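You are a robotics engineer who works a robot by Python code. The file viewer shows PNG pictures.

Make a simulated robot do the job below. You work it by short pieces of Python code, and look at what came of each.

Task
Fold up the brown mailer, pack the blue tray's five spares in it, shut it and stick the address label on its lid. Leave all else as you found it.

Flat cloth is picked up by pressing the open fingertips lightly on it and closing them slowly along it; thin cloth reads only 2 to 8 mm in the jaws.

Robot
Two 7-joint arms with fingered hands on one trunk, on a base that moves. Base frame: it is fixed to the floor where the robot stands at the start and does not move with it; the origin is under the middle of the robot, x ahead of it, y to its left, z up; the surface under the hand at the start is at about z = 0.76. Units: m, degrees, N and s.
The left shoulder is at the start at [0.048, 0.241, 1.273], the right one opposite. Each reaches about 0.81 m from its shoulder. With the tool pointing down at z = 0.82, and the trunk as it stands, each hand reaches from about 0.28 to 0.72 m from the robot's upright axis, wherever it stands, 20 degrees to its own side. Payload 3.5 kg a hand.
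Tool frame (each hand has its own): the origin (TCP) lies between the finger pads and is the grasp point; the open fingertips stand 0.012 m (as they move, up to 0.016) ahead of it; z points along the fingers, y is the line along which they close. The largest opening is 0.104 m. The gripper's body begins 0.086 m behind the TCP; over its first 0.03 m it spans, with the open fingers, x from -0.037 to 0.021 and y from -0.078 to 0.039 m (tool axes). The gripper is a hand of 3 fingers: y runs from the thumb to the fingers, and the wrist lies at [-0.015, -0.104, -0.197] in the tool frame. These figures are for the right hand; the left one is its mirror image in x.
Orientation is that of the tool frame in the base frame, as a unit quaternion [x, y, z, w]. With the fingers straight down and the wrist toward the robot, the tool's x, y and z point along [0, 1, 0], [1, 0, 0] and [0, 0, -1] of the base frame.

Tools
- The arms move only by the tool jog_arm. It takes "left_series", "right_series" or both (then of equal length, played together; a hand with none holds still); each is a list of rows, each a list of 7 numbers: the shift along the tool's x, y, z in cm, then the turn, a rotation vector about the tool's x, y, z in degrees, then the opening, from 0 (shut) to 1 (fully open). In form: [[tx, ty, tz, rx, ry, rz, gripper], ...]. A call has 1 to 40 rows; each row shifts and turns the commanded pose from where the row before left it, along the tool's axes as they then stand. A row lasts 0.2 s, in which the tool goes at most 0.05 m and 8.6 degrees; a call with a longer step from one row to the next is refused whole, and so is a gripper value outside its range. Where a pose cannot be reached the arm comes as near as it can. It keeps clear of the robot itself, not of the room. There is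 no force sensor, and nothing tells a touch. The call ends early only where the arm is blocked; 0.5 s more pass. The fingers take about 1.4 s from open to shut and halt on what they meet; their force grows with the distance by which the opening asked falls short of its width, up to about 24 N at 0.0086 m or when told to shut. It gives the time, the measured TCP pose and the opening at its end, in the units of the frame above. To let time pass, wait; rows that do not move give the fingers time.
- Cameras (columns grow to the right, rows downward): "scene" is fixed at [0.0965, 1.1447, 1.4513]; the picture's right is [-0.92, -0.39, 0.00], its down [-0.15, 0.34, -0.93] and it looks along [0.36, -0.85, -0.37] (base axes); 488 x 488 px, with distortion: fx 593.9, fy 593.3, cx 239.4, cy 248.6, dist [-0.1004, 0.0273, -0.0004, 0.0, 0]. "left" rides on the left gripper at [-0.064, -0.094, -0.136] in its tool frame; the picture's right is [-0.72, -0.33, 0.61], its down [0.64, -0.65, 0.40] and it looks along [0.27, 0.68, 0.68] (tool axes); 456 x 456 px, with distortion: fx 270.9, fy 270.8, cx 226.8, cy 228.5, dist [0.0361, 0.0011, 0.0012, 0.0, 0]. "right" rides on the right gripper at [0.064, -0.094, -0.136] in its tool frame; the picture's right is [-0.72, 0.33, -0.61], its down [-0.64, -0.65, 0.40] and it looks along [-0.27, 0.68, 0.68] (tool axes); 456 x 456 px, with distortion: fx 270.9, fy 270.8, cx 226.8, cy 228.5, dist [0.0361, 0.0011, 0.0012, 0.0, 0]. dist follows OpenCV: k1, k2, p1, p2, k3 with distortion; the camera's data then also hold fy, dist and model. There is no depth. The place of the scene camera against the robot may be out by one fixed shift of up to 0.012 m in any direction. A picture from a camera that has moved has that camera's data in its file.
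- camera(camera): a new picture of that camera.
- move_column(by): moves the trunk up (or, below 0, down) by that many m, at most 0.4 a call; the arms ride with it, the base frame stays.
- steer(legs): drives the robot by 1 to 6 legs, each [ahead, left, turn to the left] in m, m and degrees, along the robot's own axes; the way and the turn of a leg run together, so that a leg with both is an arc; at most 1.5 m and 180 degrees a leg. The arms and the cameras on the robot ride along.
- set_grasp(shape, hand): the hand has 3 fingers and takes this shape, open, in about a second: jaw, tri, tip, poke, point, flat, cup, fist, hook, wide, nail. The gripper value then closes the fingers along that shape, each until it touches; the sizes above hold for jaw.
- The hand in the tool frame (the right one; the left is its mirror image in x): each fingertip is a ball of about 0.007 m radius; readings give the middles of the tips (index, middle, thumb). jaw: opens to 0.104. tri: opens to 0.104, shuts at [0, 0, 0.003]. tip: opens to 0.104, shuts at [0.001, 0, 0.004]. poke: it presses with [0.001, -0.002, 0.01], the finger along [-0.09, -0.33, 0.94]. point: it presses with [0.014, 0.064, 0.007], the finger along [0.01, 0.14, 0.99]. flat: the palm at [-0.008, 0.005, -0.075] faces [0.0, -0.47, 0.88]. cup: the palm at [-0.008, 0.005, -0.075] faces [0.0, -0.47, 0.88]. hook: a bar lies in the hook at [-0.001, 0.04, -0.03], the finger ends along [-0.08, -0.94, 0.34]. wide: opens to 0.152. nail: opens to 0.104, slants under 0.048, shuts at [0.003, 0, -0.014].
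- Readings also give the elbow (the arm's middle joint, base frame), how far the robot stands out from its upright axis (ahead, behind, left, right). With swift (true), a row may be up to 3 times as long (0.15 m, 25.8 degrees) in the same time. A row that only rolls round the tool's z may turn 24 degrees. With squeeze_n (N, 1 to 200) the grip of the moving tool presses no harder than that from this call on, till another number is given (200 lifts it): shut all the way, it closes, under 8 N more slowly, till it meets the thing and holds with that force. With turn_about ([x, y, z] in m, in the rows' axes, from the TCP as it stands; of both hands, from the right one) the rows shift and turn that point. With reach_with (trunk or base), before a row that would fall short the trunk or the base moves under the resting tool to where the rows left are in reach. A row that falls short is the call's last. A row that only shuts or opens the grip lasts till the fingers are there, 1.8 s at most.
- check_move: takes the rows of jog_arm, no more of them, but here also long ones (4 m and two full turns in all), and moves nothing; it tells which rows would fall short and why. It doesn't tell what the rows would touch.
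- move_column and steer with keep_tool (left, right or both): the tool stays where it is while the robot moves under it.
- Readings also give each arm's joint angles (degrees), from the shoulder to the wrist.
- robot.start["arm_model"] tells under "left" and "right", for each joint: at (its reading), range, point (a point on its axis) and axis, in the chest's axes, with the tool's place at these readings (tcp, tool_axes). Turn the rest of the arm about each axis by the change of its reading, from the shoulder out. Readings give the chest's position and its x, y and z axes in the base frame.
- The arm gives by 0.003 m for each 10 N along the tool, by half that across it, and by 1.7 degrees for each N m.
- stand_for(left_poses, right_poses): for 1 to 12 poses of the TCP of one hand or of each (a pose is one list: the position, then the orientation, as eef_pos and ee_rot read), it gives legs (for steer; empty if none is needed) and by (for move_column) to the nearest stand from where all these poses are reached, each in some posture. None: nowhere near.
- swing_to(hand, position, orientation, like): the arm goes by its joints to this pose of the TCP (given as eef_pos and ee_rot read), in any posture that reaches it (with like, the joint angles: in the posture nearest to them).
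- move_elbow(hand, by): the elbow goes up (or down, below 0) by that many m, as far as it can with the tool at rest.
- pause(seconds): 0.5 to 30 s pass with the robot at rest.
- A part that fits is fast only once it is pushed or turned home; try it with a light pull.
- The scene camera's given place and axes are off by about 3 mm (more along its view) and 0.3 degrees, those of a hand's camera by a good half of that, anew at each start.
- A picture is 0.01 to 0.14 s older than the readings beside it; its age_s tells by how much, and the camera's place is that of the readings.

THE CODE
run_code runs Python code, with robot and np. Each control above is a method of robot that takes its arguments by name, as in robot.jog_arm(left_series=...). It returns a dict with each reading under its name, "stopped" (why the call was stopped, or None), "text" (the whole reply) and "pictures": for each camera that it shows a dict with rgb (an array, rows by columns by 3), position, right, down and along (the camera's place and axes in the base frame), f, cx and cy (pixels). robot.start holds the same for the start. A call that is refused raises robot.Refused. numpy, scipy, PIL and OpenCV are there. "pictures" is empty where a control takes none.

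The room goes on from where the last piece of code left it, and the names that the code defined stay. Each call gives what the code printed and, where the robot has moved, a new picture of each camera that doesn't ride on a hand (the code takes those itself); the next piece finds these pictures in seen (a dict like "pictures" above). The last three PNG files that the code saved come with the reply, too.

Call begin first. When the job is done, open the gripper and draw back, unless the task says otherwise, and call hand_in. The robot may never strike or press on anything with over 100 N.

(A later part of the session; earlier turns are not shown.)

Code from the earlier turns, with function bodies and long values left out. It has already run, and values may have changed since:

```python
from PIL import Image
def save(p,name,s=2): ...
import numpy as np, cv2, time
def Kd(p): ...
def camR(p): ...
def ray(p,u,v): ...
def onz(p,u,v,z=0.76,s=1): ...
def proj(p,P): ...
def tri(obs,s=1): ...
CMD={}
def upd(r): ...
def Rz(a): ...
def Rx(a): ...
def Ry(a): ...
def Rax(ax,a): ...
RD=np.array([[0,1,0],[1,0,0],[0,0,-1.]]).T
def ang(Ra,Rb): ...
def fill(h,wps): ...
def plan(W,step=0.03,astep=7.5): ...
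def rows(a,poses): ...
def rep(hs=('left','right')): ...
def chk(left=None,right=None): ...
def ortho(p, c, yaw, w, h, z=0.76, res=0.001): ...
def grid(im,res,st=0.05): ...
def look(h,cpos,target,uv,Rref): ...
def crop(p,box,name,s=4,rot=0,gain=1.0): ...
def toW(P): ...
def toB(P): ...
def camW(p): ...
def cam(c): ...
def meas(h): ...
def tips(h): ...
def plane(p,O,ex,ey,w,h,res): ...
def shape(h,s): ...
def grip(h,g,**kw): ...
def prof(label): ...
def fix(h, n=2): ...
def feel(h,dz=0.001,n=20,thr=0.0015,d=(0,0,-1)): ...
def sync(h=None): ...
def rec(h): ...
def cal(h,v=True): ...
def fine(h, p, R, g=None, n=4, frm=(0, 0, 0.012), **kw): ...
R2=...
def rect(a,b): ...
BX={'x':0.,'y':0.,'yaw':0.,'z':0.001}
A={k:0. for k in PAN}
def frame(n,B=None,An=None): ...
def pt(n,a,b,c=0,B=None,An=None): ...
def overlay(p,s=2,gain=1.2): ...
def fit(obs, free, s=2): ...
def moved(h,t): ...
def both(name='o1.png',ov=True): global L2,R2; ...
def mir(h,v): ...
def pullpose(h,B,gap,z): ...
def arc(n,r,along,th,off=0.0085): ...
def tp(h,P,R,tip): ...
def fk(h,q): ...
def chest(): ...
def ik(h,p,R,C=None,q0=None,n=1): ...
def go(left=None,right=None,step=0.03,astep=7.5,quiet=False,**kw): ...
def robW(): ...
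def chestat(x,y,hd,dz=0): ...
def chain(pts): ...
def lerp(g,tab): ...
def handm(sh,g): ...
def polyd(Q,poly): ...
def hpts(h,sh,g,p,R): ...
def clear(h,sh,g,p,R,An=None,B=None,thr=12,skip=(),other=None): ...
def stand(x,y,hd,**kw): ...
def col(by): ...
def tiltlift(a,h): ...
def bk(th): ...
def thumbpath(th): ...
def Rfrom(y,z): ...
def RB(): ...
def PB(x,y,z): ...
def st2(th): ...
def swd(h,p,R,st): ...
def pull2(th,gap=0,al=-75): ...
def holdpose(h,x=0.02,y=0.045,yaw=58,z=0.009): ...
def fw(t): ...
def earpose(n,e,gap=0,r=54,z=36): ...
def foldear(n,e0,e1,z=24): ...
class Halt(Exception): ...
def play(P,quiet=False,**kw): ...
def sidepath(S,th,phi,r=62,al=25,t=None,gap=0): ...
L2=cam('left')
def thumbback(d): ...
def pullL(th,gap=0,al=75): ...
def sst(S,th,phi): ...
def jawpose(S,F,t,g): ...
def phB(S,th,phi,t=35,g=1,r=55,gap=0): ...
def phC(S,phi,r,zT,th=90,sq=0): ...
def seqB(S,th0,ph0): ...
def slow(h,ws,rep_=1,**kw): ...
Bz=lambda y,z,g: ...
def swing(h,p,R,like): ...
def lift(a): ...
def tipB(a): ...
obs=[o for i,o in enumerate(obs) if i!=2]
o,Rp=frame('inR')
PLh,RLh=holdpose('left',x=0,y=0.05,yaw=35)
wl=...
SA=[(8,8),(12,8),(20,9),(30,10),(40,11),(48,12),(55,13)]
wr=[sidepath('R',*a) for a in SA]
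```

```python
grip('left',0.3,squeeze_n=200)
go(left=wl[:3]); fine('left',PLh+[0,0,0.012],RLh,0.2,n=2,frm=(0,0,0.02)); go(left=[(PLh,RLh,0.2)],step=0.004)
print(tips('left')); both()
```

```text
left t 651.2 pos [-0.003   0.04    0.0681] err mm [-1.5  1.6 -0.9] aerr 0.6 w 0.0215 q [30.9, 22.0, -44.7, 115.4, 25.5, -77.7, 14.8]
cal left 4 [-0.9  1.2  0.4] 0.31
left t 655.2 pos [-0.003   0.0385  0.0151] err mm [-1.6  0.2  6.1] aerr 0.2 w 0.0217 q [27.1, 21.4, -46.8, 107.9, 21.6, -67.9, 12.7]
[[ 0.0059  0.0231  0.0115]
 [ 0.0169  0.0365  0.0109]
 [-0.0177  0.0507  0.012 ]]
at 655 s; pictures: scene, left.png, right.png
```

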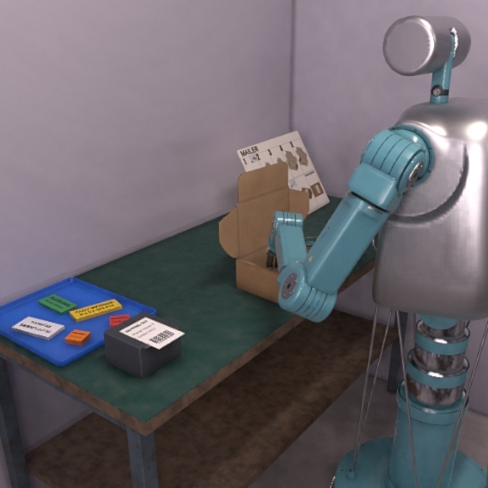

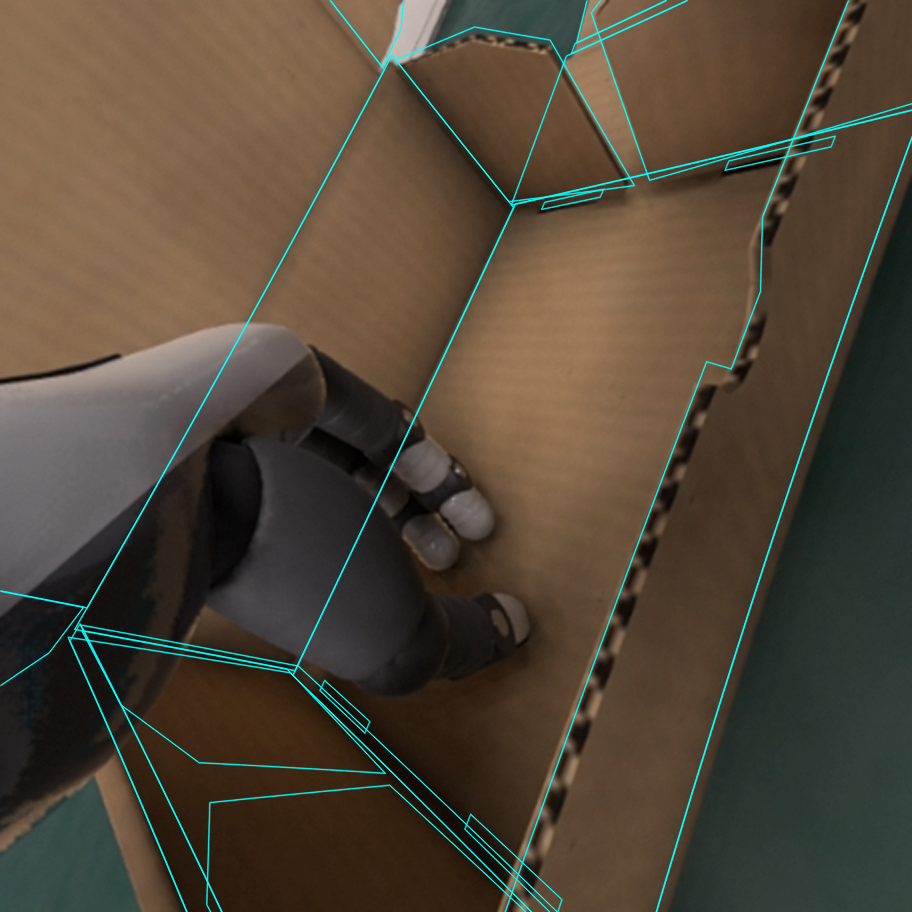

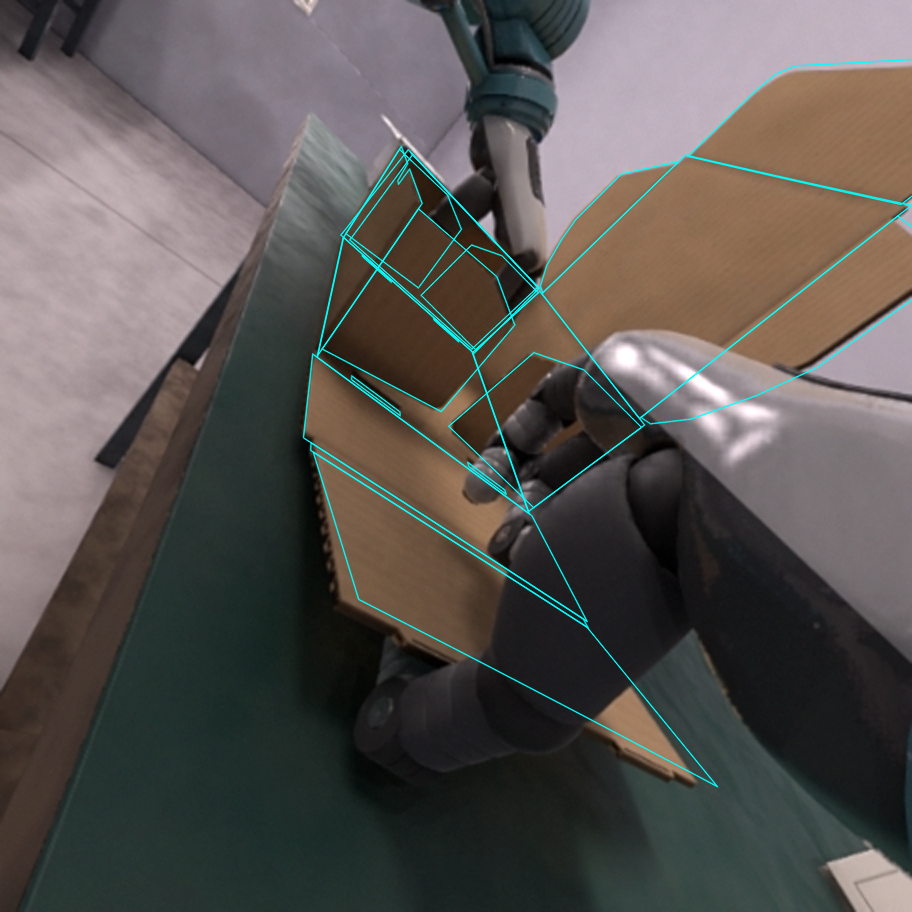

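```python
obs=[(R2,337,603,'inR',80,-71,0),(R2,695,784,'inR',80,71,0),(R2,304,440,'outR',83,-78,0),(L2,514,203,'base',75.5,-119,1),(L2,541,210,'base',55,-113,1)][:4]+[(L2,390,62,'back',82,-117,0),(L2,712,385,'front',81.5,-12,0)]
fit(obs,['x','y','yaw','front','back','outR','inR'])
wr=[sidepath('R',*a) for a in SA]
go(right=[w for w,_ in wr],step=0.012)
A.update(wr[-1][1]); both()
```

```text
{'x': -0.0048, 'y': -0.0082, 'yaw': -4.4525, 'front': 83.0001, 'back': 87.3253, 'outR': 3.945, 'inR': 9.2587} res [ 1.4  1.1  2.1  2.4 -5.5 -3.4 -2.7  4.5 -1.  -1.5 -0.1  0.6]
right t 659.5 pos [-0.0399 -0.1712  0.125 ] err mm [-0.1  0.3  1.2] aerr 0.3 w 0.0462 q [21.4, 44.8, -19.5, 112.9, 91.9, -70.3, -53.8]
at 660 s; pictures: scene, left.png, right.png
```

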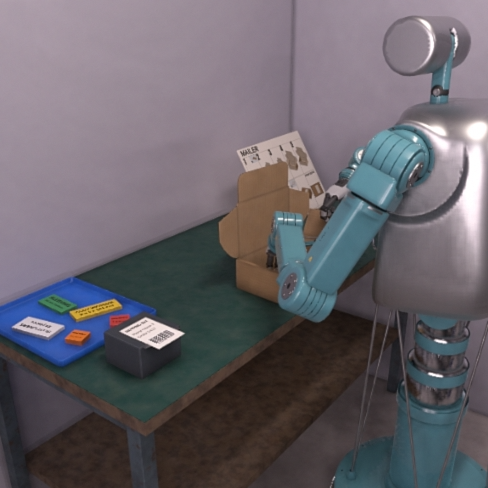

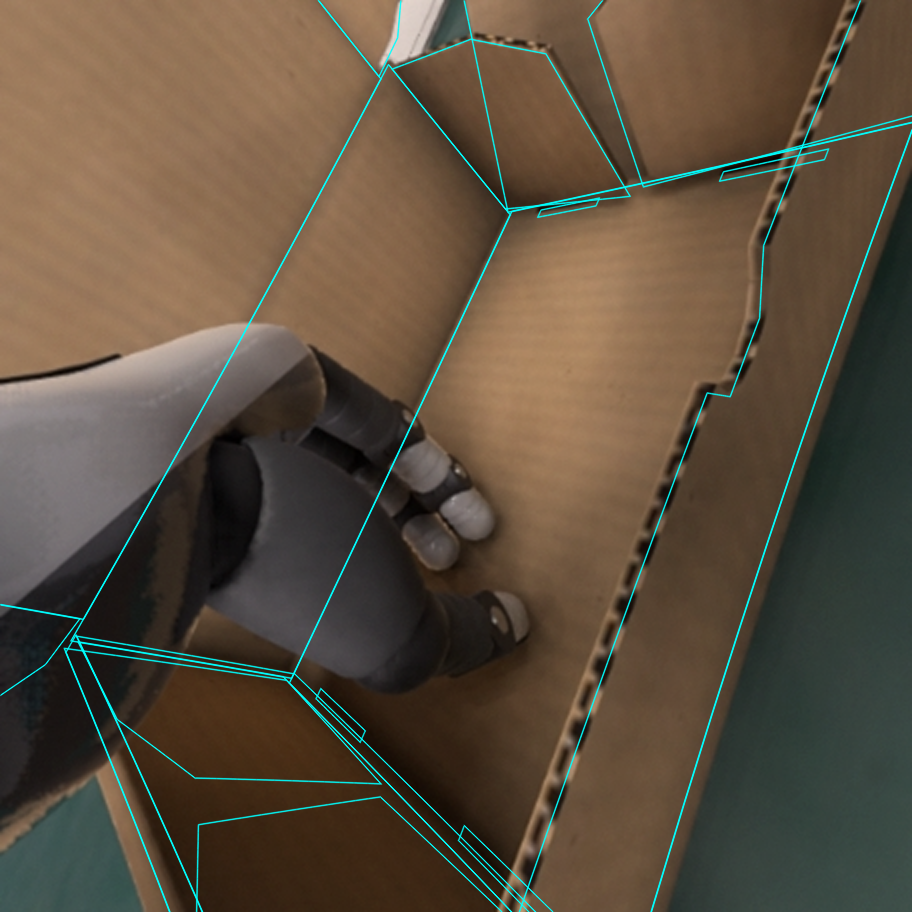

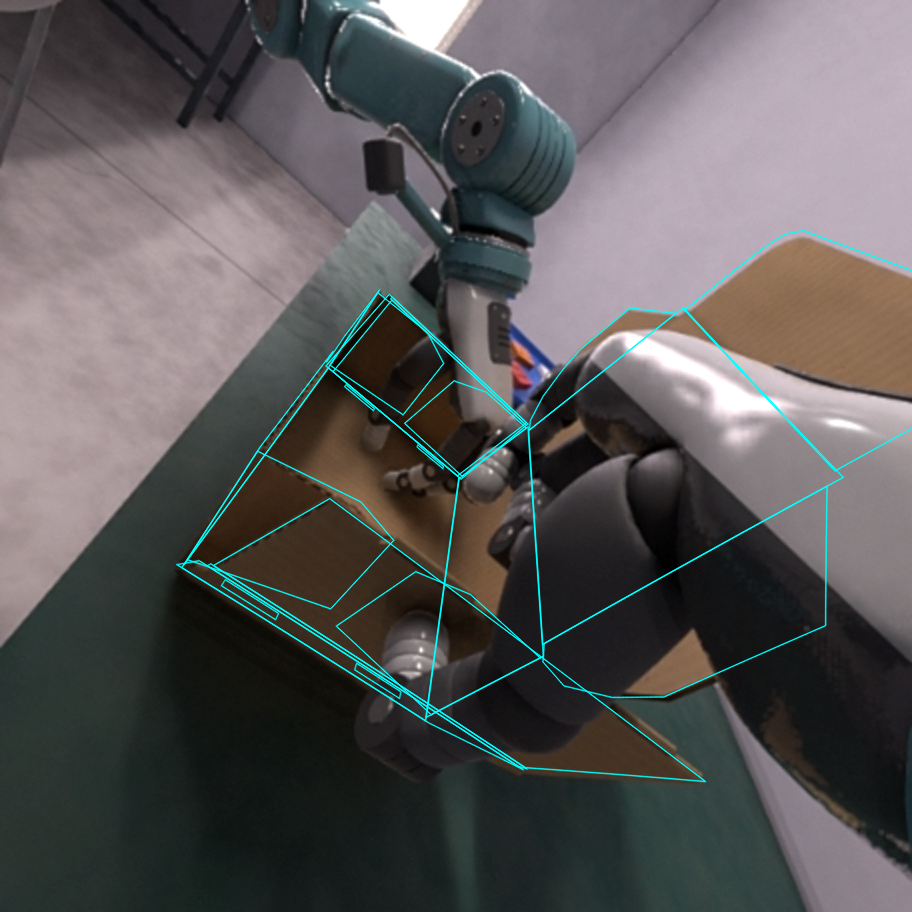

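```python
wb=[sidepath('R',*a)[0] for a in [(48,12),(40,10),(30,8),(20,5)]]
go(right=wb,step=0.012)
both('x',ov=False); Ra=R2
w=sidepath('R',20,5,r=115,gap=2)[0]
go(right=[w,(w[0]+[0,-0.03,0.09],w[1])],step=0.02)
A.update(outR=25,strR=2,inR=2)
both()
```

```text
right t 662.1 pos [-0.0402 -0.2314  0.0483] err mm [ 0.5  2.  -0. ] aerr 0.2 w 0.0468 q [8.2, 44.5, -11.3, 99.4, 100.1, -65.5, -75.3]
right t 664.2 pos [-0.0423 -0.314   0.1584] err mm [ 2.2 -1.8 -0.5] aerr 0.1 w 0.0468 q [5.8, 58.7, 3.4, 103.3, 114.8, -74.3, -70.8]
at 664 s; pictures: scene, left.png, right.png
```

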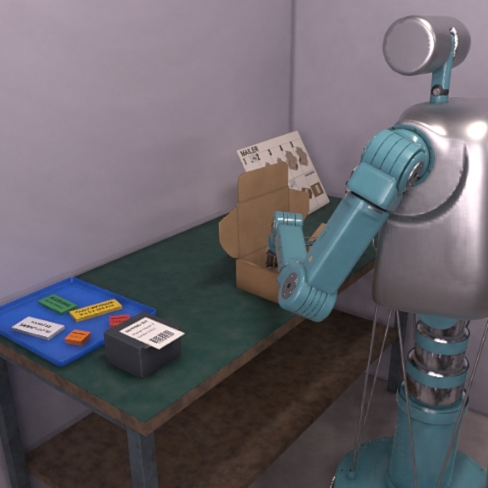

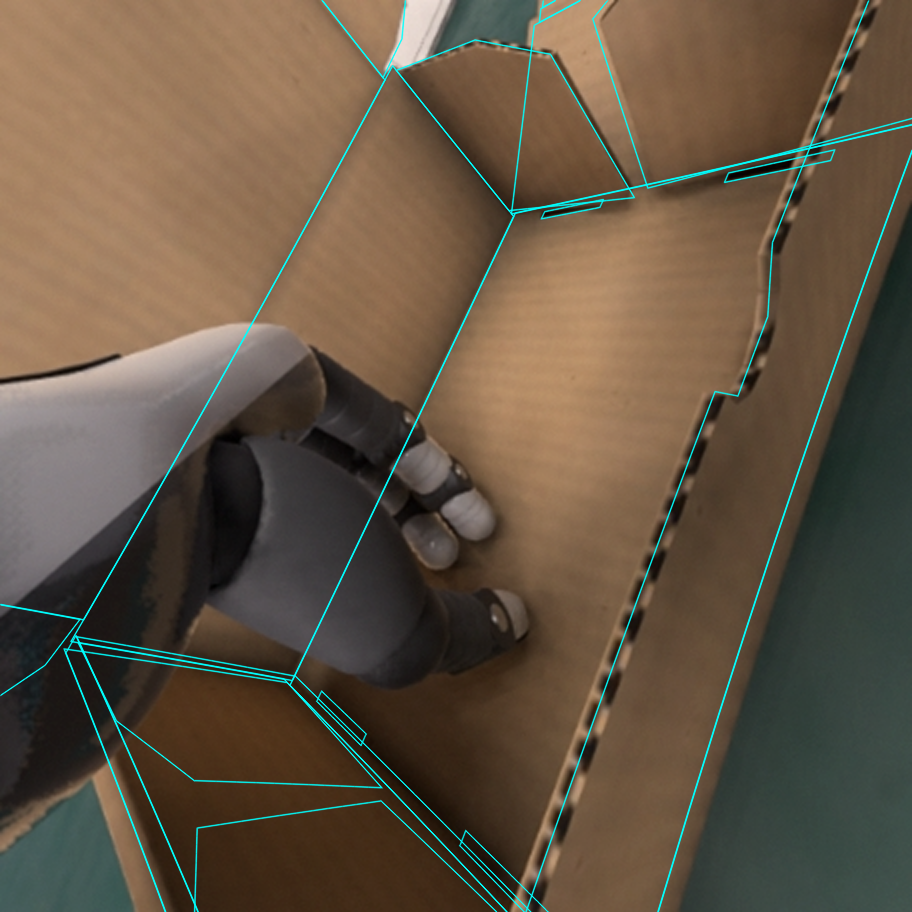

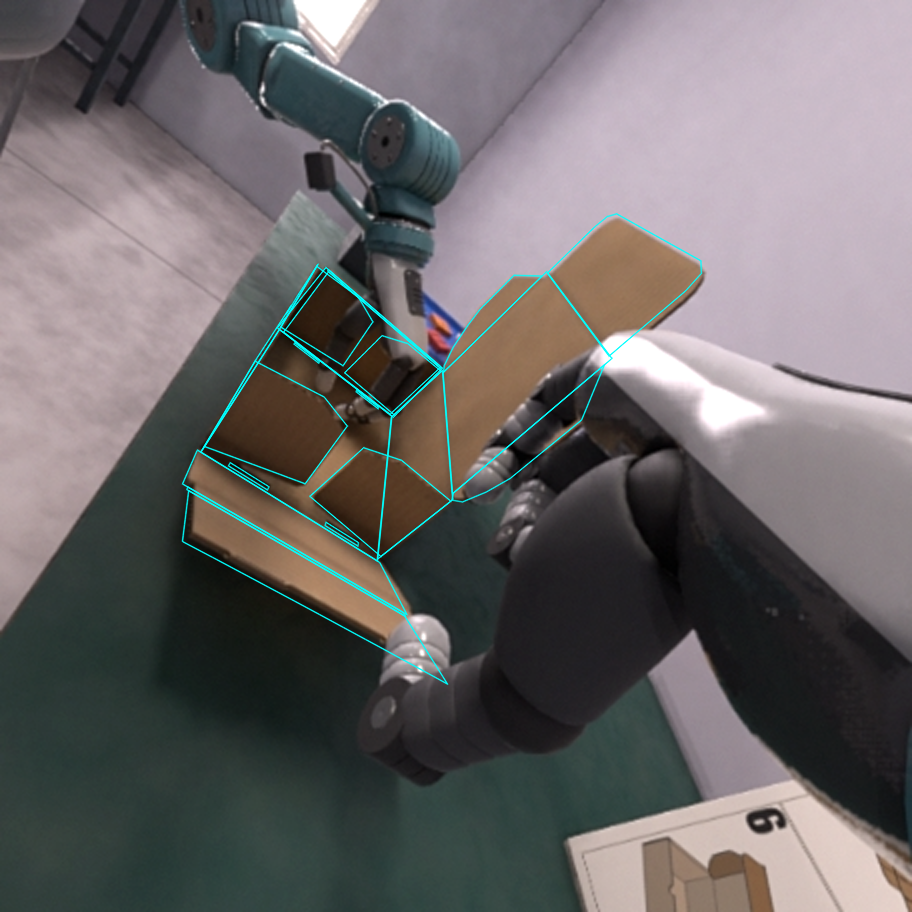

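```python
A.update(outR=26,strR=4,inR=4,lid=1.5)
def dustpose(S,d,u=50,hh=96,tilt=-10,roll=0):
    s=1 if S=='L' else -1
    An=dict(A);An['dust'+S]=d
    return (pt('dust'+S,u,-s*hh,0,An=An),RB()@Rz(s*d)@Ry(tilt)@Rx(roll)@RD),An
w0,_=dustpose('R',17)
pre=[(np.array([-0.02,-0.29,0.22]),RB()@Rz(30)@Ry(-10)@RD,0.45),(w0[0]+[0,-0.02,0.06],w0[1],0.45),(w0[0]+[0,0,0.045],w0[1],0.45),(w0[0],w0[1],0.45)]
for w in pre: print(np.round(w[0],3),clear('right','jaw',0.45,w[0],w[1],thr=20,other=('jaw',0.2,PLh,RLh)))
ds=[dustpose('R',d) for d in (5,-10,-25)]
for w,An in ds: print(np.round(w[0],3),clear('right','jaw',0,*w,An=An,thr=20))
r=chk(right=pre+[w for w,_ in ds])
```

```text
[-0.02 -0.29  0.22] 
[ 0.049 -0.191  0.239] 
[ 0.049 -0.171  0.224] 
[ 0.049 -0.171  0.179] 
[ 0.06  -0.173  0.179] index/dustR:-1 middle/dustR:-1 thumb/dustR:-1
[ 0.073 -0.174  0.179] index/dustR:-1 middle/dustR:-1 thumb/dustR:-1
[ 0.085 -0.171  0.178] index/dustR:-1 middle/dustR:-1 thumb/dustR:-1
every row is in reach
right fingertips at the last pose, as now bent (base frame): [[0.623, -0.442, 0.958], [0.586, -0.456, 0.985], [0.564, -0.45, 0.949]]
at 664 s; pictures: scene
```

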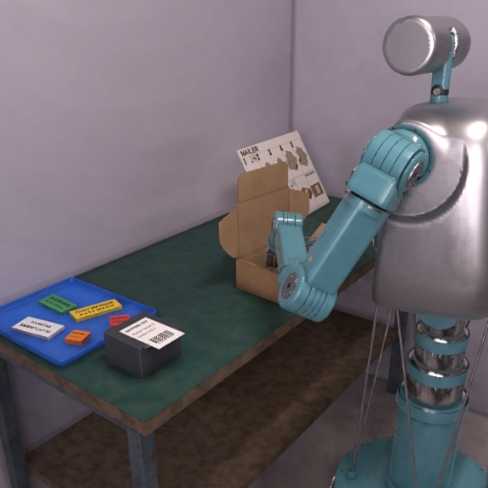

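```python
shape('right','jaw'); grip('right',0.45)
go(right=pre[:3]); rep(); both()
```

```text
right t 670.3 pos [ 0.0476 -0.1728  0.2246] err mm [-1.8 -2.1  0.4] aerr 0.3 w 0.0466 q [69.5, 34.5, -66.4, 127.5, 24.4, -115.3, 87.2]
left t 670.3 pos [-0.0001  0.0372  0.0152] err mm [ 1.4 -1.2  6.2] aerr 0.5 w 0.0212 q [27.2, 21.2, -46.9, 107.6, 21.5, -67.6, 12.7]
right t 670.3 pos [ 0.0476 -0.1728  0.2246] err mm [-1.8 -2.1  0.4] aerr 0.3 w 0.0466 q [69.5, 34.5, -66.4, 127.5, 24.4, -115.3, 87.2]
at 670 s; pictures: scene, left.png, right.png
```

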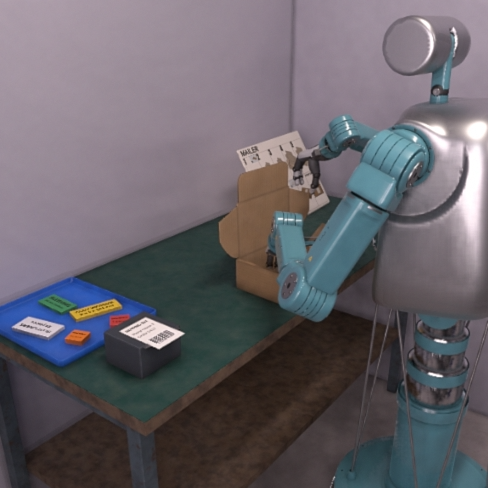

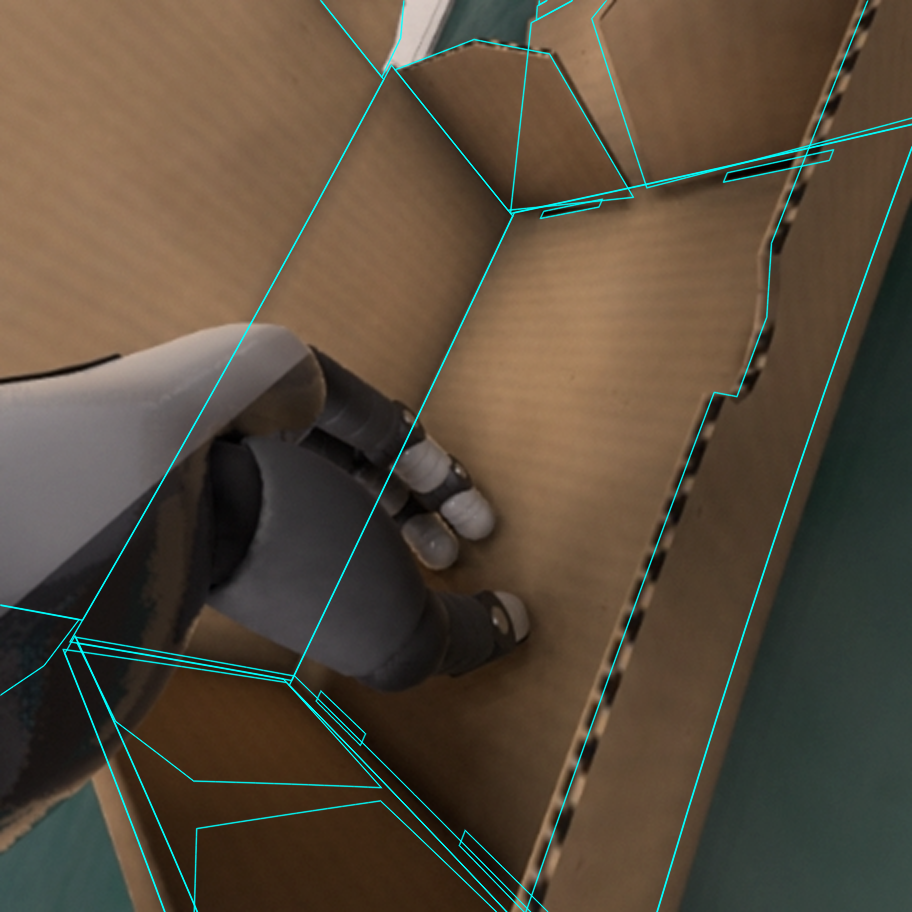

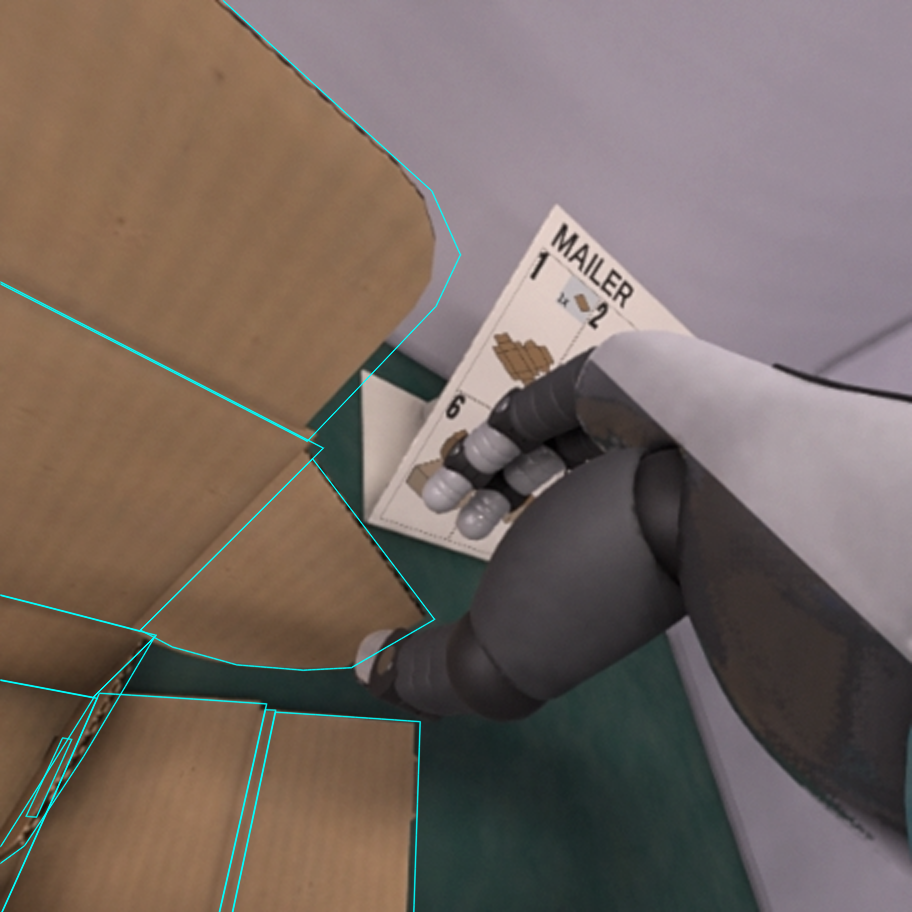

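```python
go(right=pre[3:],step=0.015)
grip('right',0,squeeze_n=14)
go(right=[(w[0],w[1],0) for w,_ in ds],step=0.008,astep=4)
A['dustR']=-25
R1=cam('right'); Image.fromarray(overlay(R1)).save('r1.png')
w,_=dustpose('R',-8)
go(right=[(w[0],w[1],0)],step=0.008,astep=4)
grip('right',0.45)
go(right=[(w[0]+[0,0,0.045],w[1],0.45)])
A['dustR']=-3
both()
```

```text
right t 671.4 pos [ 0.0482 -0.1716  0.1801] err mm [-1.3 -0.9  0.9] aerr 0.2 w 0.0466 q [65.4, 35.7, -71.4, 125.7, 18.9, -109.8, 89.8]
right t 676.7 pos [ 0.0861 -0.1727  0.1785] err mm [ 0.8 -1.7  0. ] aerr 0.2 w 0.0 q [68.5, 52.3, -70.6, 119.5, 38.0, -61.5, 50.5]
right t 678.2 pos [ 0.0717 -0.1738  0.181 ] err mm [0.8 0.2 2.3] aerr 0.5 w 0.0 q [67.1, 48.0, -71.0, 125.0, 27.0, -79.9, 70.2]
right t 681.2 pos [ 0.072  -0.1751  0.225 ] err mm [ 1.2 -1.   1.3] aerr 0.3 w 0.0445 q [71.8, 47.7, -66.9, 126.9, 34.1, -85.1, 67.9]
at 681 s; pictures: scene, r1.png, left.png, right.png
```

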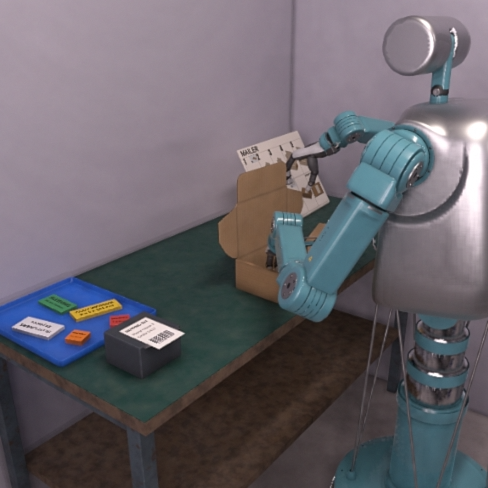

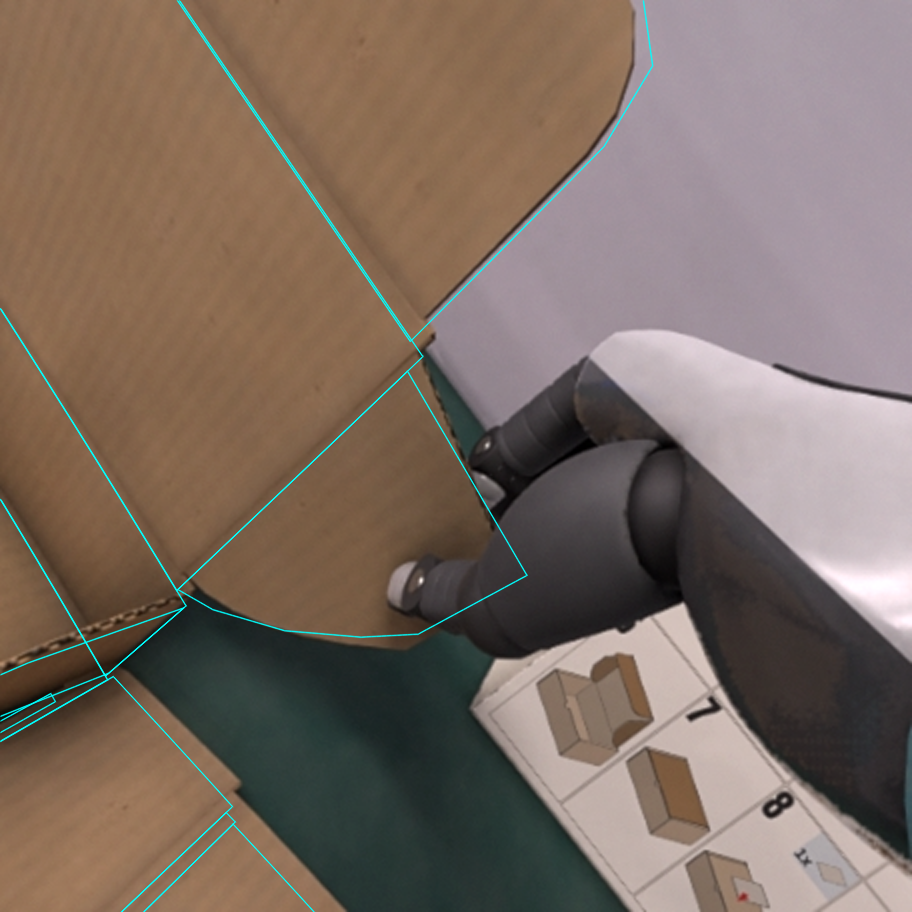

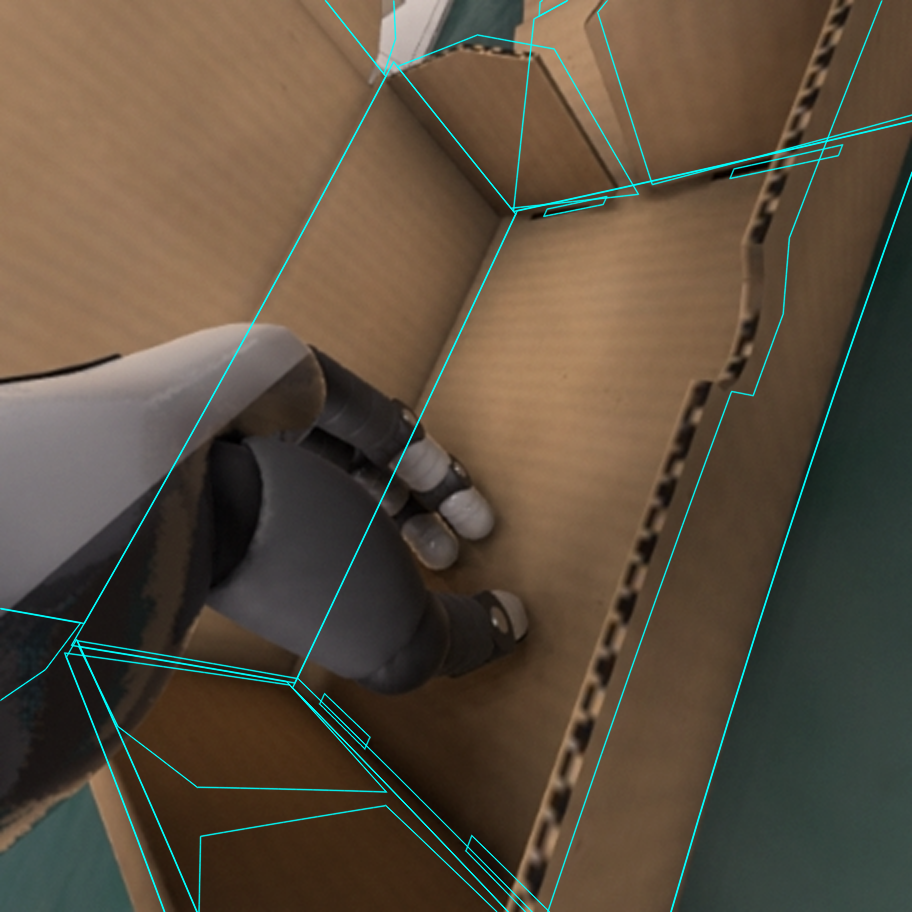

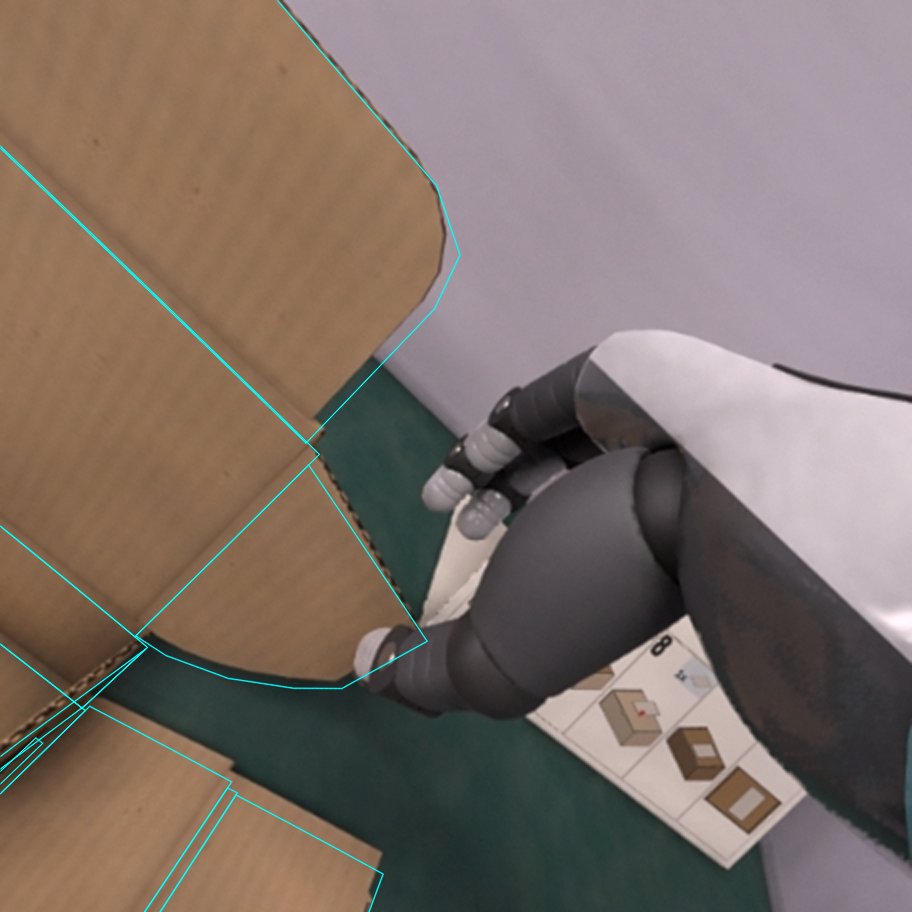

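```python
obs=[(R2,233,762,'outR',83,78,1),(R2,382,853,'inR',80,71,1),(R2,323,425,'lid',148,-110,0),(R2,345,681,'dustR',71,65,0),(R2,150,633,'back',82,-117,0),
(L2,502,211,'base',74,-118,1),(L2,700,382,'front',81.5,-12,0),(L2,756,243,'front',81.5,12,0),(L2,382,72,'back',82,-117,0),(L2,516,26,'outR',83,78,1)]
fit(obs,['x','y','yaw','front','back','lid','dustR','outR','inR'])
Image.fromarray(overlay(L2)).save('left.png');Image.fromarray(overlay(R2)).save('right.png')
```

```text
{'x': -0.0021, 'y': -0.0069, 'yaw': -3.1803, 'front': 84.1373, 'back': 87.5281, 'lid': -0.8879, 'dustR': 2.0191, 'outR': 27.1554, 'inR': -3.1049} res [ 2.6 -0.7  2.2  1.   4.7  5.2 -6.3 -3.7 -0.1  0.4  4.7  6.1  1.2  4.
 -1.9 -4.   0.1  0.5 -0.3  1.3]
at 681 s; pictures: left.png, right.png
```

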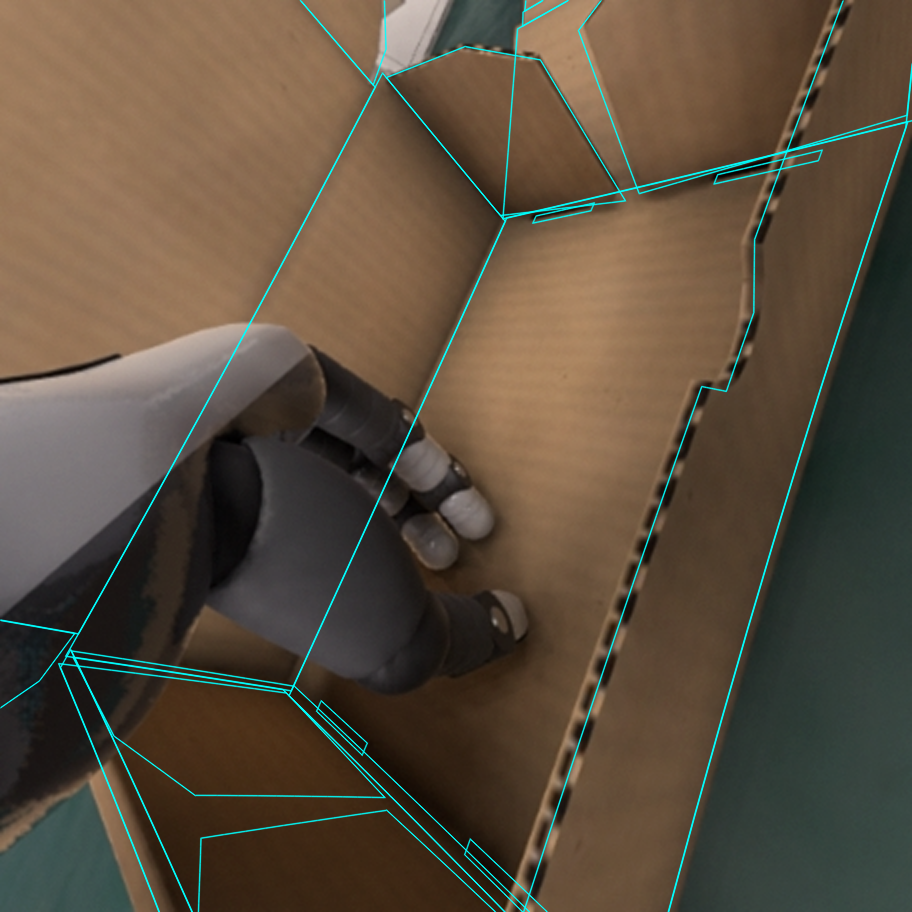

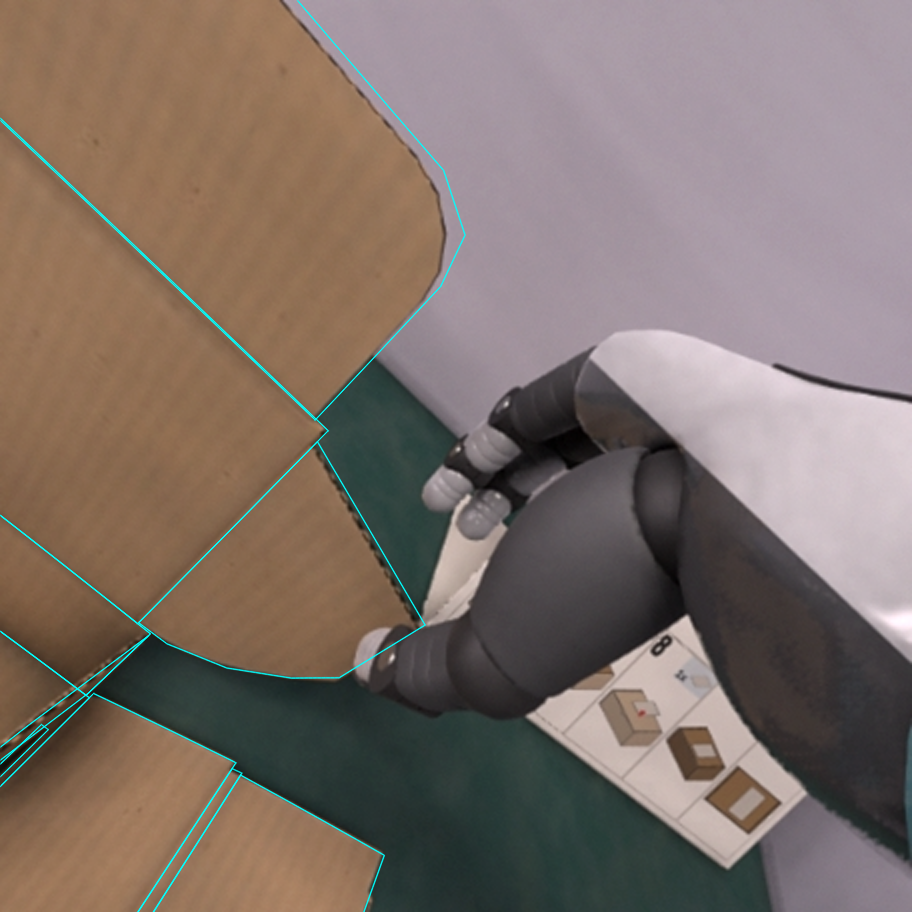

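```python
A.update(strR=1,inR=1,outR=27)
Rn=RB()@Rz(15)@Rx(30)@RD; gN=0.45; THn=np.array([0,-(0.0075+0.0515*gN),0.003])
def nud(th,gap=0): return tp('right',pt('front',68,55,-(8.5+gap),An=dict(A,front=th)),Rn,THn)
ws=[(CMD['right'][0]+[-0.03,-0.03,0.01],CMD['right'][1]),(np.array([-0.05,-0.14,0.17]),Rn),(nud(84,8)[0]-Rn[:,2]*0.05,Rn),nud(84,8),nud(84),nud(90.5)]
for w in ws: print(np.round(w[0],3),clear('right','jaw',gN,w[0],w[1],thr=15,other=('jaw',0.2,PLh,RLh)))
r=chk(right=ws)
```

```text
[ 0.041 -0.204  0.234] 
[-0.05 -0.14  0.17] 
[-0.069 -0.076  0.113] 
[-0.074 -0.051  0.07 ] thumb/front:8
[-0.066 -0.052  0.07 ] thumb/front:0
[-0.058 -0.052  0.072] thumb/front:-8
every row is in reach
right fingertips at the last pose, as now bent (base frame): [[0.516, -0.29, 0.832], [0.517, -0.305, 0.824], [0.455, -0.293, 0.83]]
at 681 s; pictures: scene
```

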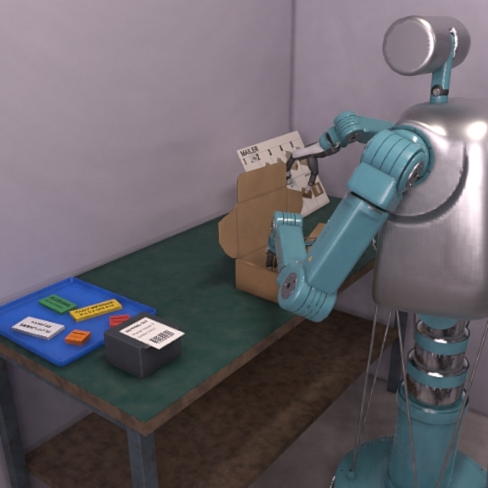

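```python
go(right=ws[:3]); fine('right',*ws[3],n=2,frm=-Rn[:,2]*0.02)
go(right=[nud(84),nud(89.5)],step=0.002)
A['front']=89.5
L1=cam('left'); Image.fromarray(overlay(L1)).save('l1.png')
go(right=[nud(84,5),(nud(84,5)[0]-Rn[:,2]*0.05,Rn)],step=0.01)
both()
```

```text
right t 683.7 pos [-0.067  -0.0797  0.1119] err mm [ 1.6 -3.8 -0.9] aerr 0.3 w 0.0445 q [44.0, 53.0, -69.1, 135.3, 25.3, -54.7, 81.2]
cal right 12 [ 0.  -0.4  0.1] 0.04
right t 689.0 pos [-0.06   -0.0531  0.0721] err mm [-0.7 -0.8  0.6] aerr 0.4 w 0.048 q [41.3, 45.9, -72.1, 127.2, 18.8, -52.5, 81.5]
right t 690.8 pos [-0.065  -0.0769  0.1135] err mm [ 0.6 -0.8  0.4] aerr 0.4 w 0.0466 q [43.9, 52.2, -68.9, 134.8, 25.3, -55.1, 80.9]
at 691 s; pictures: scene, l1.png, left.png, right.png
```

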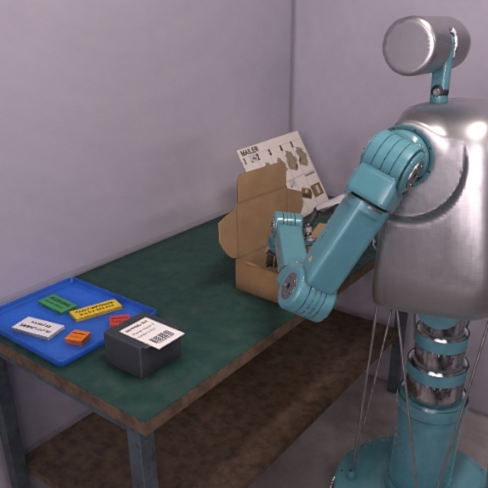

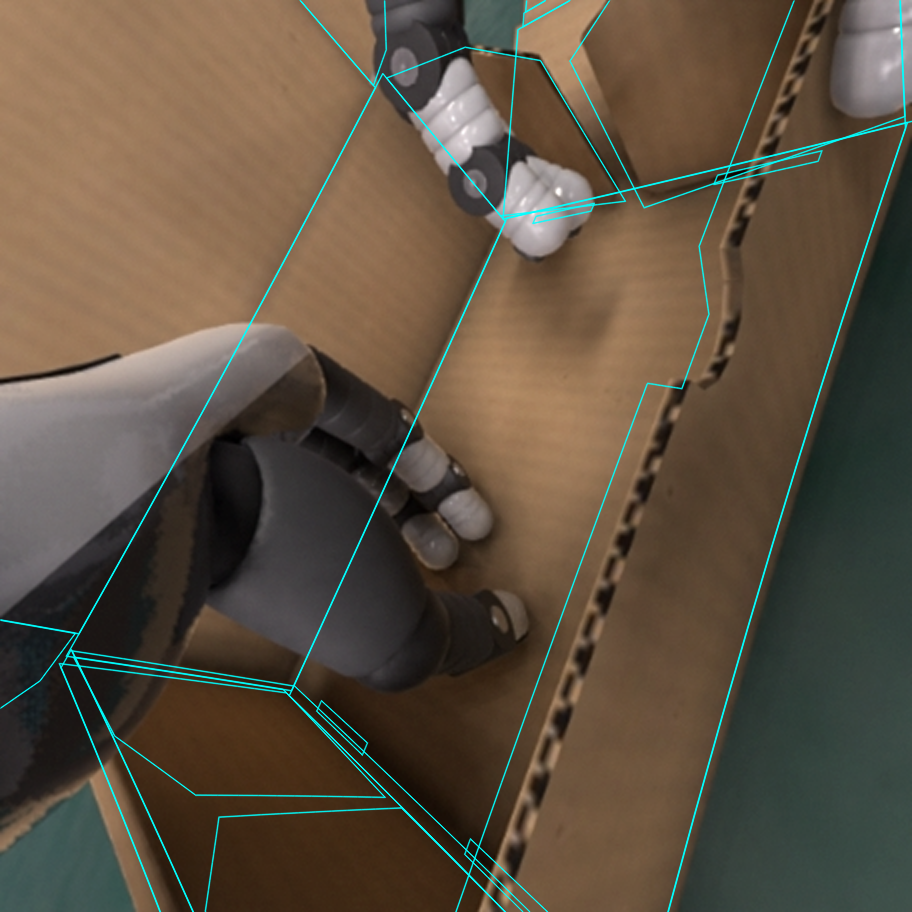

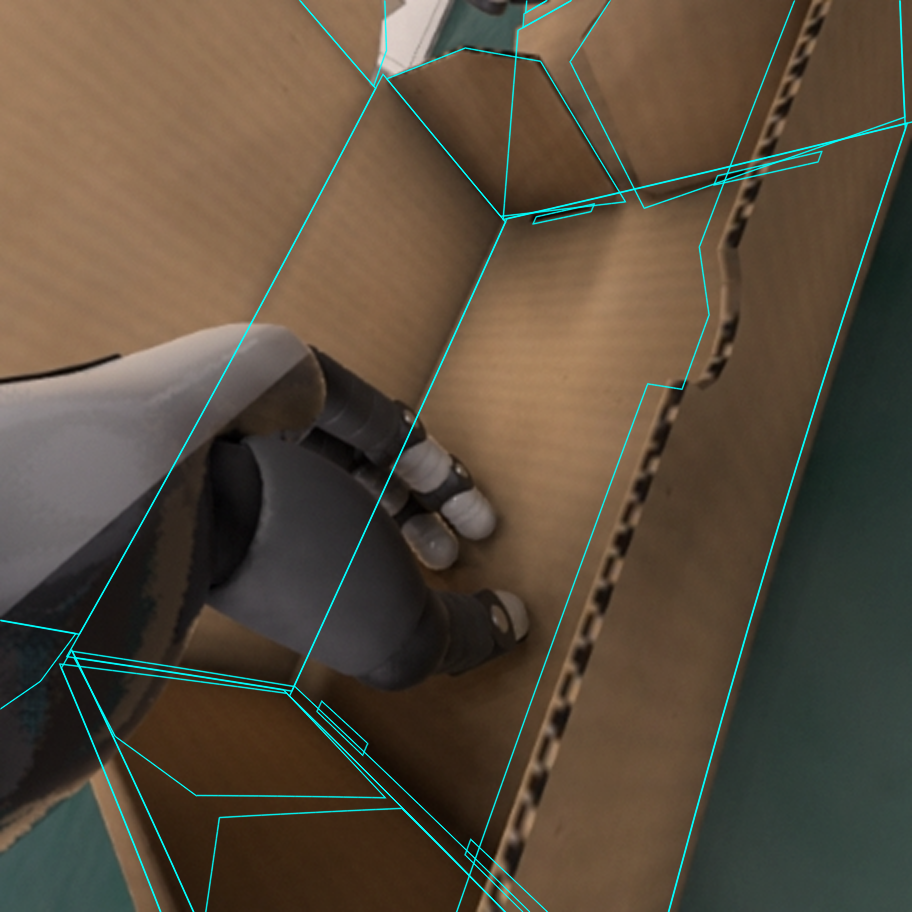

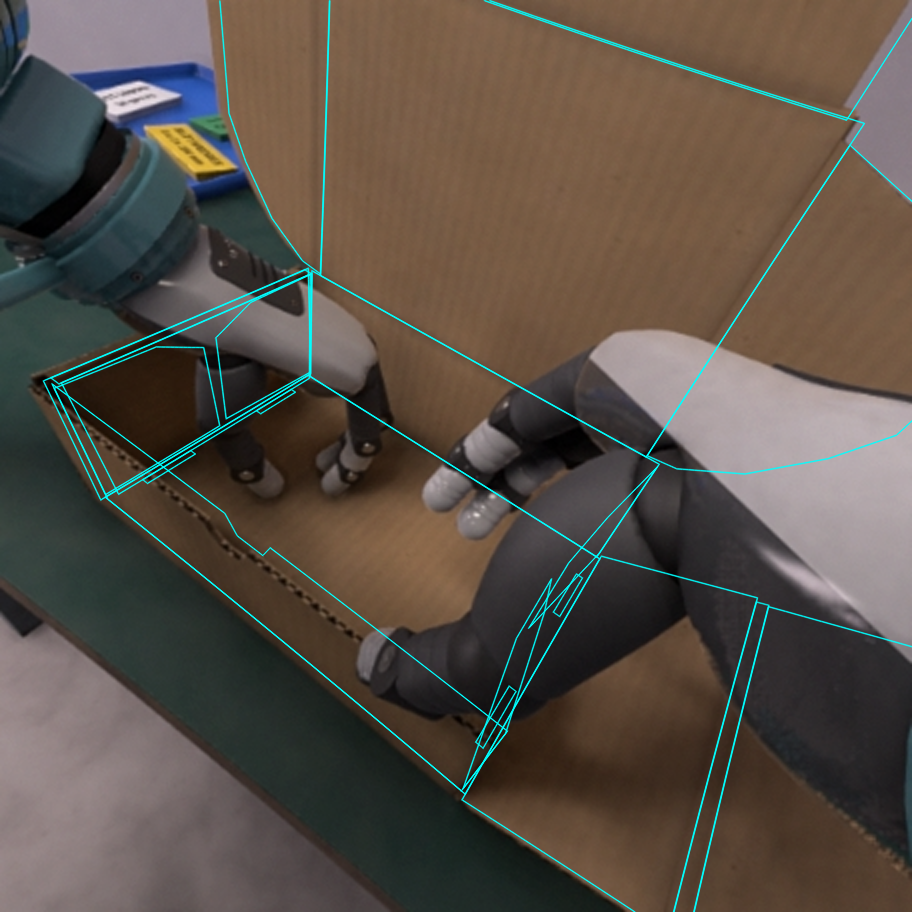

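```python
obs=[(R2,460,798,'base',-76.5,-119,-1),(R2,857,120,'lid',148,-110,0),(R2,306,270,'back',82,117,0),(R2,258,560,'front',81.5,12,0),(R2,217,528,'front',81.5,-12,0),(R2,33,381,'outL',83,78,-1),
(L2,503,212,'base',74,-118,1),(L2,678,383,'front',81.5,-12,0),(L2,729,246,'front',81.5,12,0),(L2,382,72,'back',82,-117,0),(L2,516,26,'outR',83,78,1)]
fit(obs,['x','y','yaw','front','back','lid','outR'])
Image.fromarray(overlay(L2)).save('left.png');Image.fromarray(overlay(R2)).save('right.png')
```

```text
{'x': -0.004, 'y': -0.0063, 'yaw': -2.8224, 'front': 87.6332, 'back': 87.7239, 'lid': -9.7272, 'outR': 28.0564} res [ 1.6  1.2  2.3  2.   0.9  1.1  2.3 -4.6 -2.8 -7.5  1.7  1.1  5.   7.1
  0.9  1.9  1.2 -3.7  1.7  2.2 -1.5  2.1]
at 691 s; pictures: left.png, right.png
```

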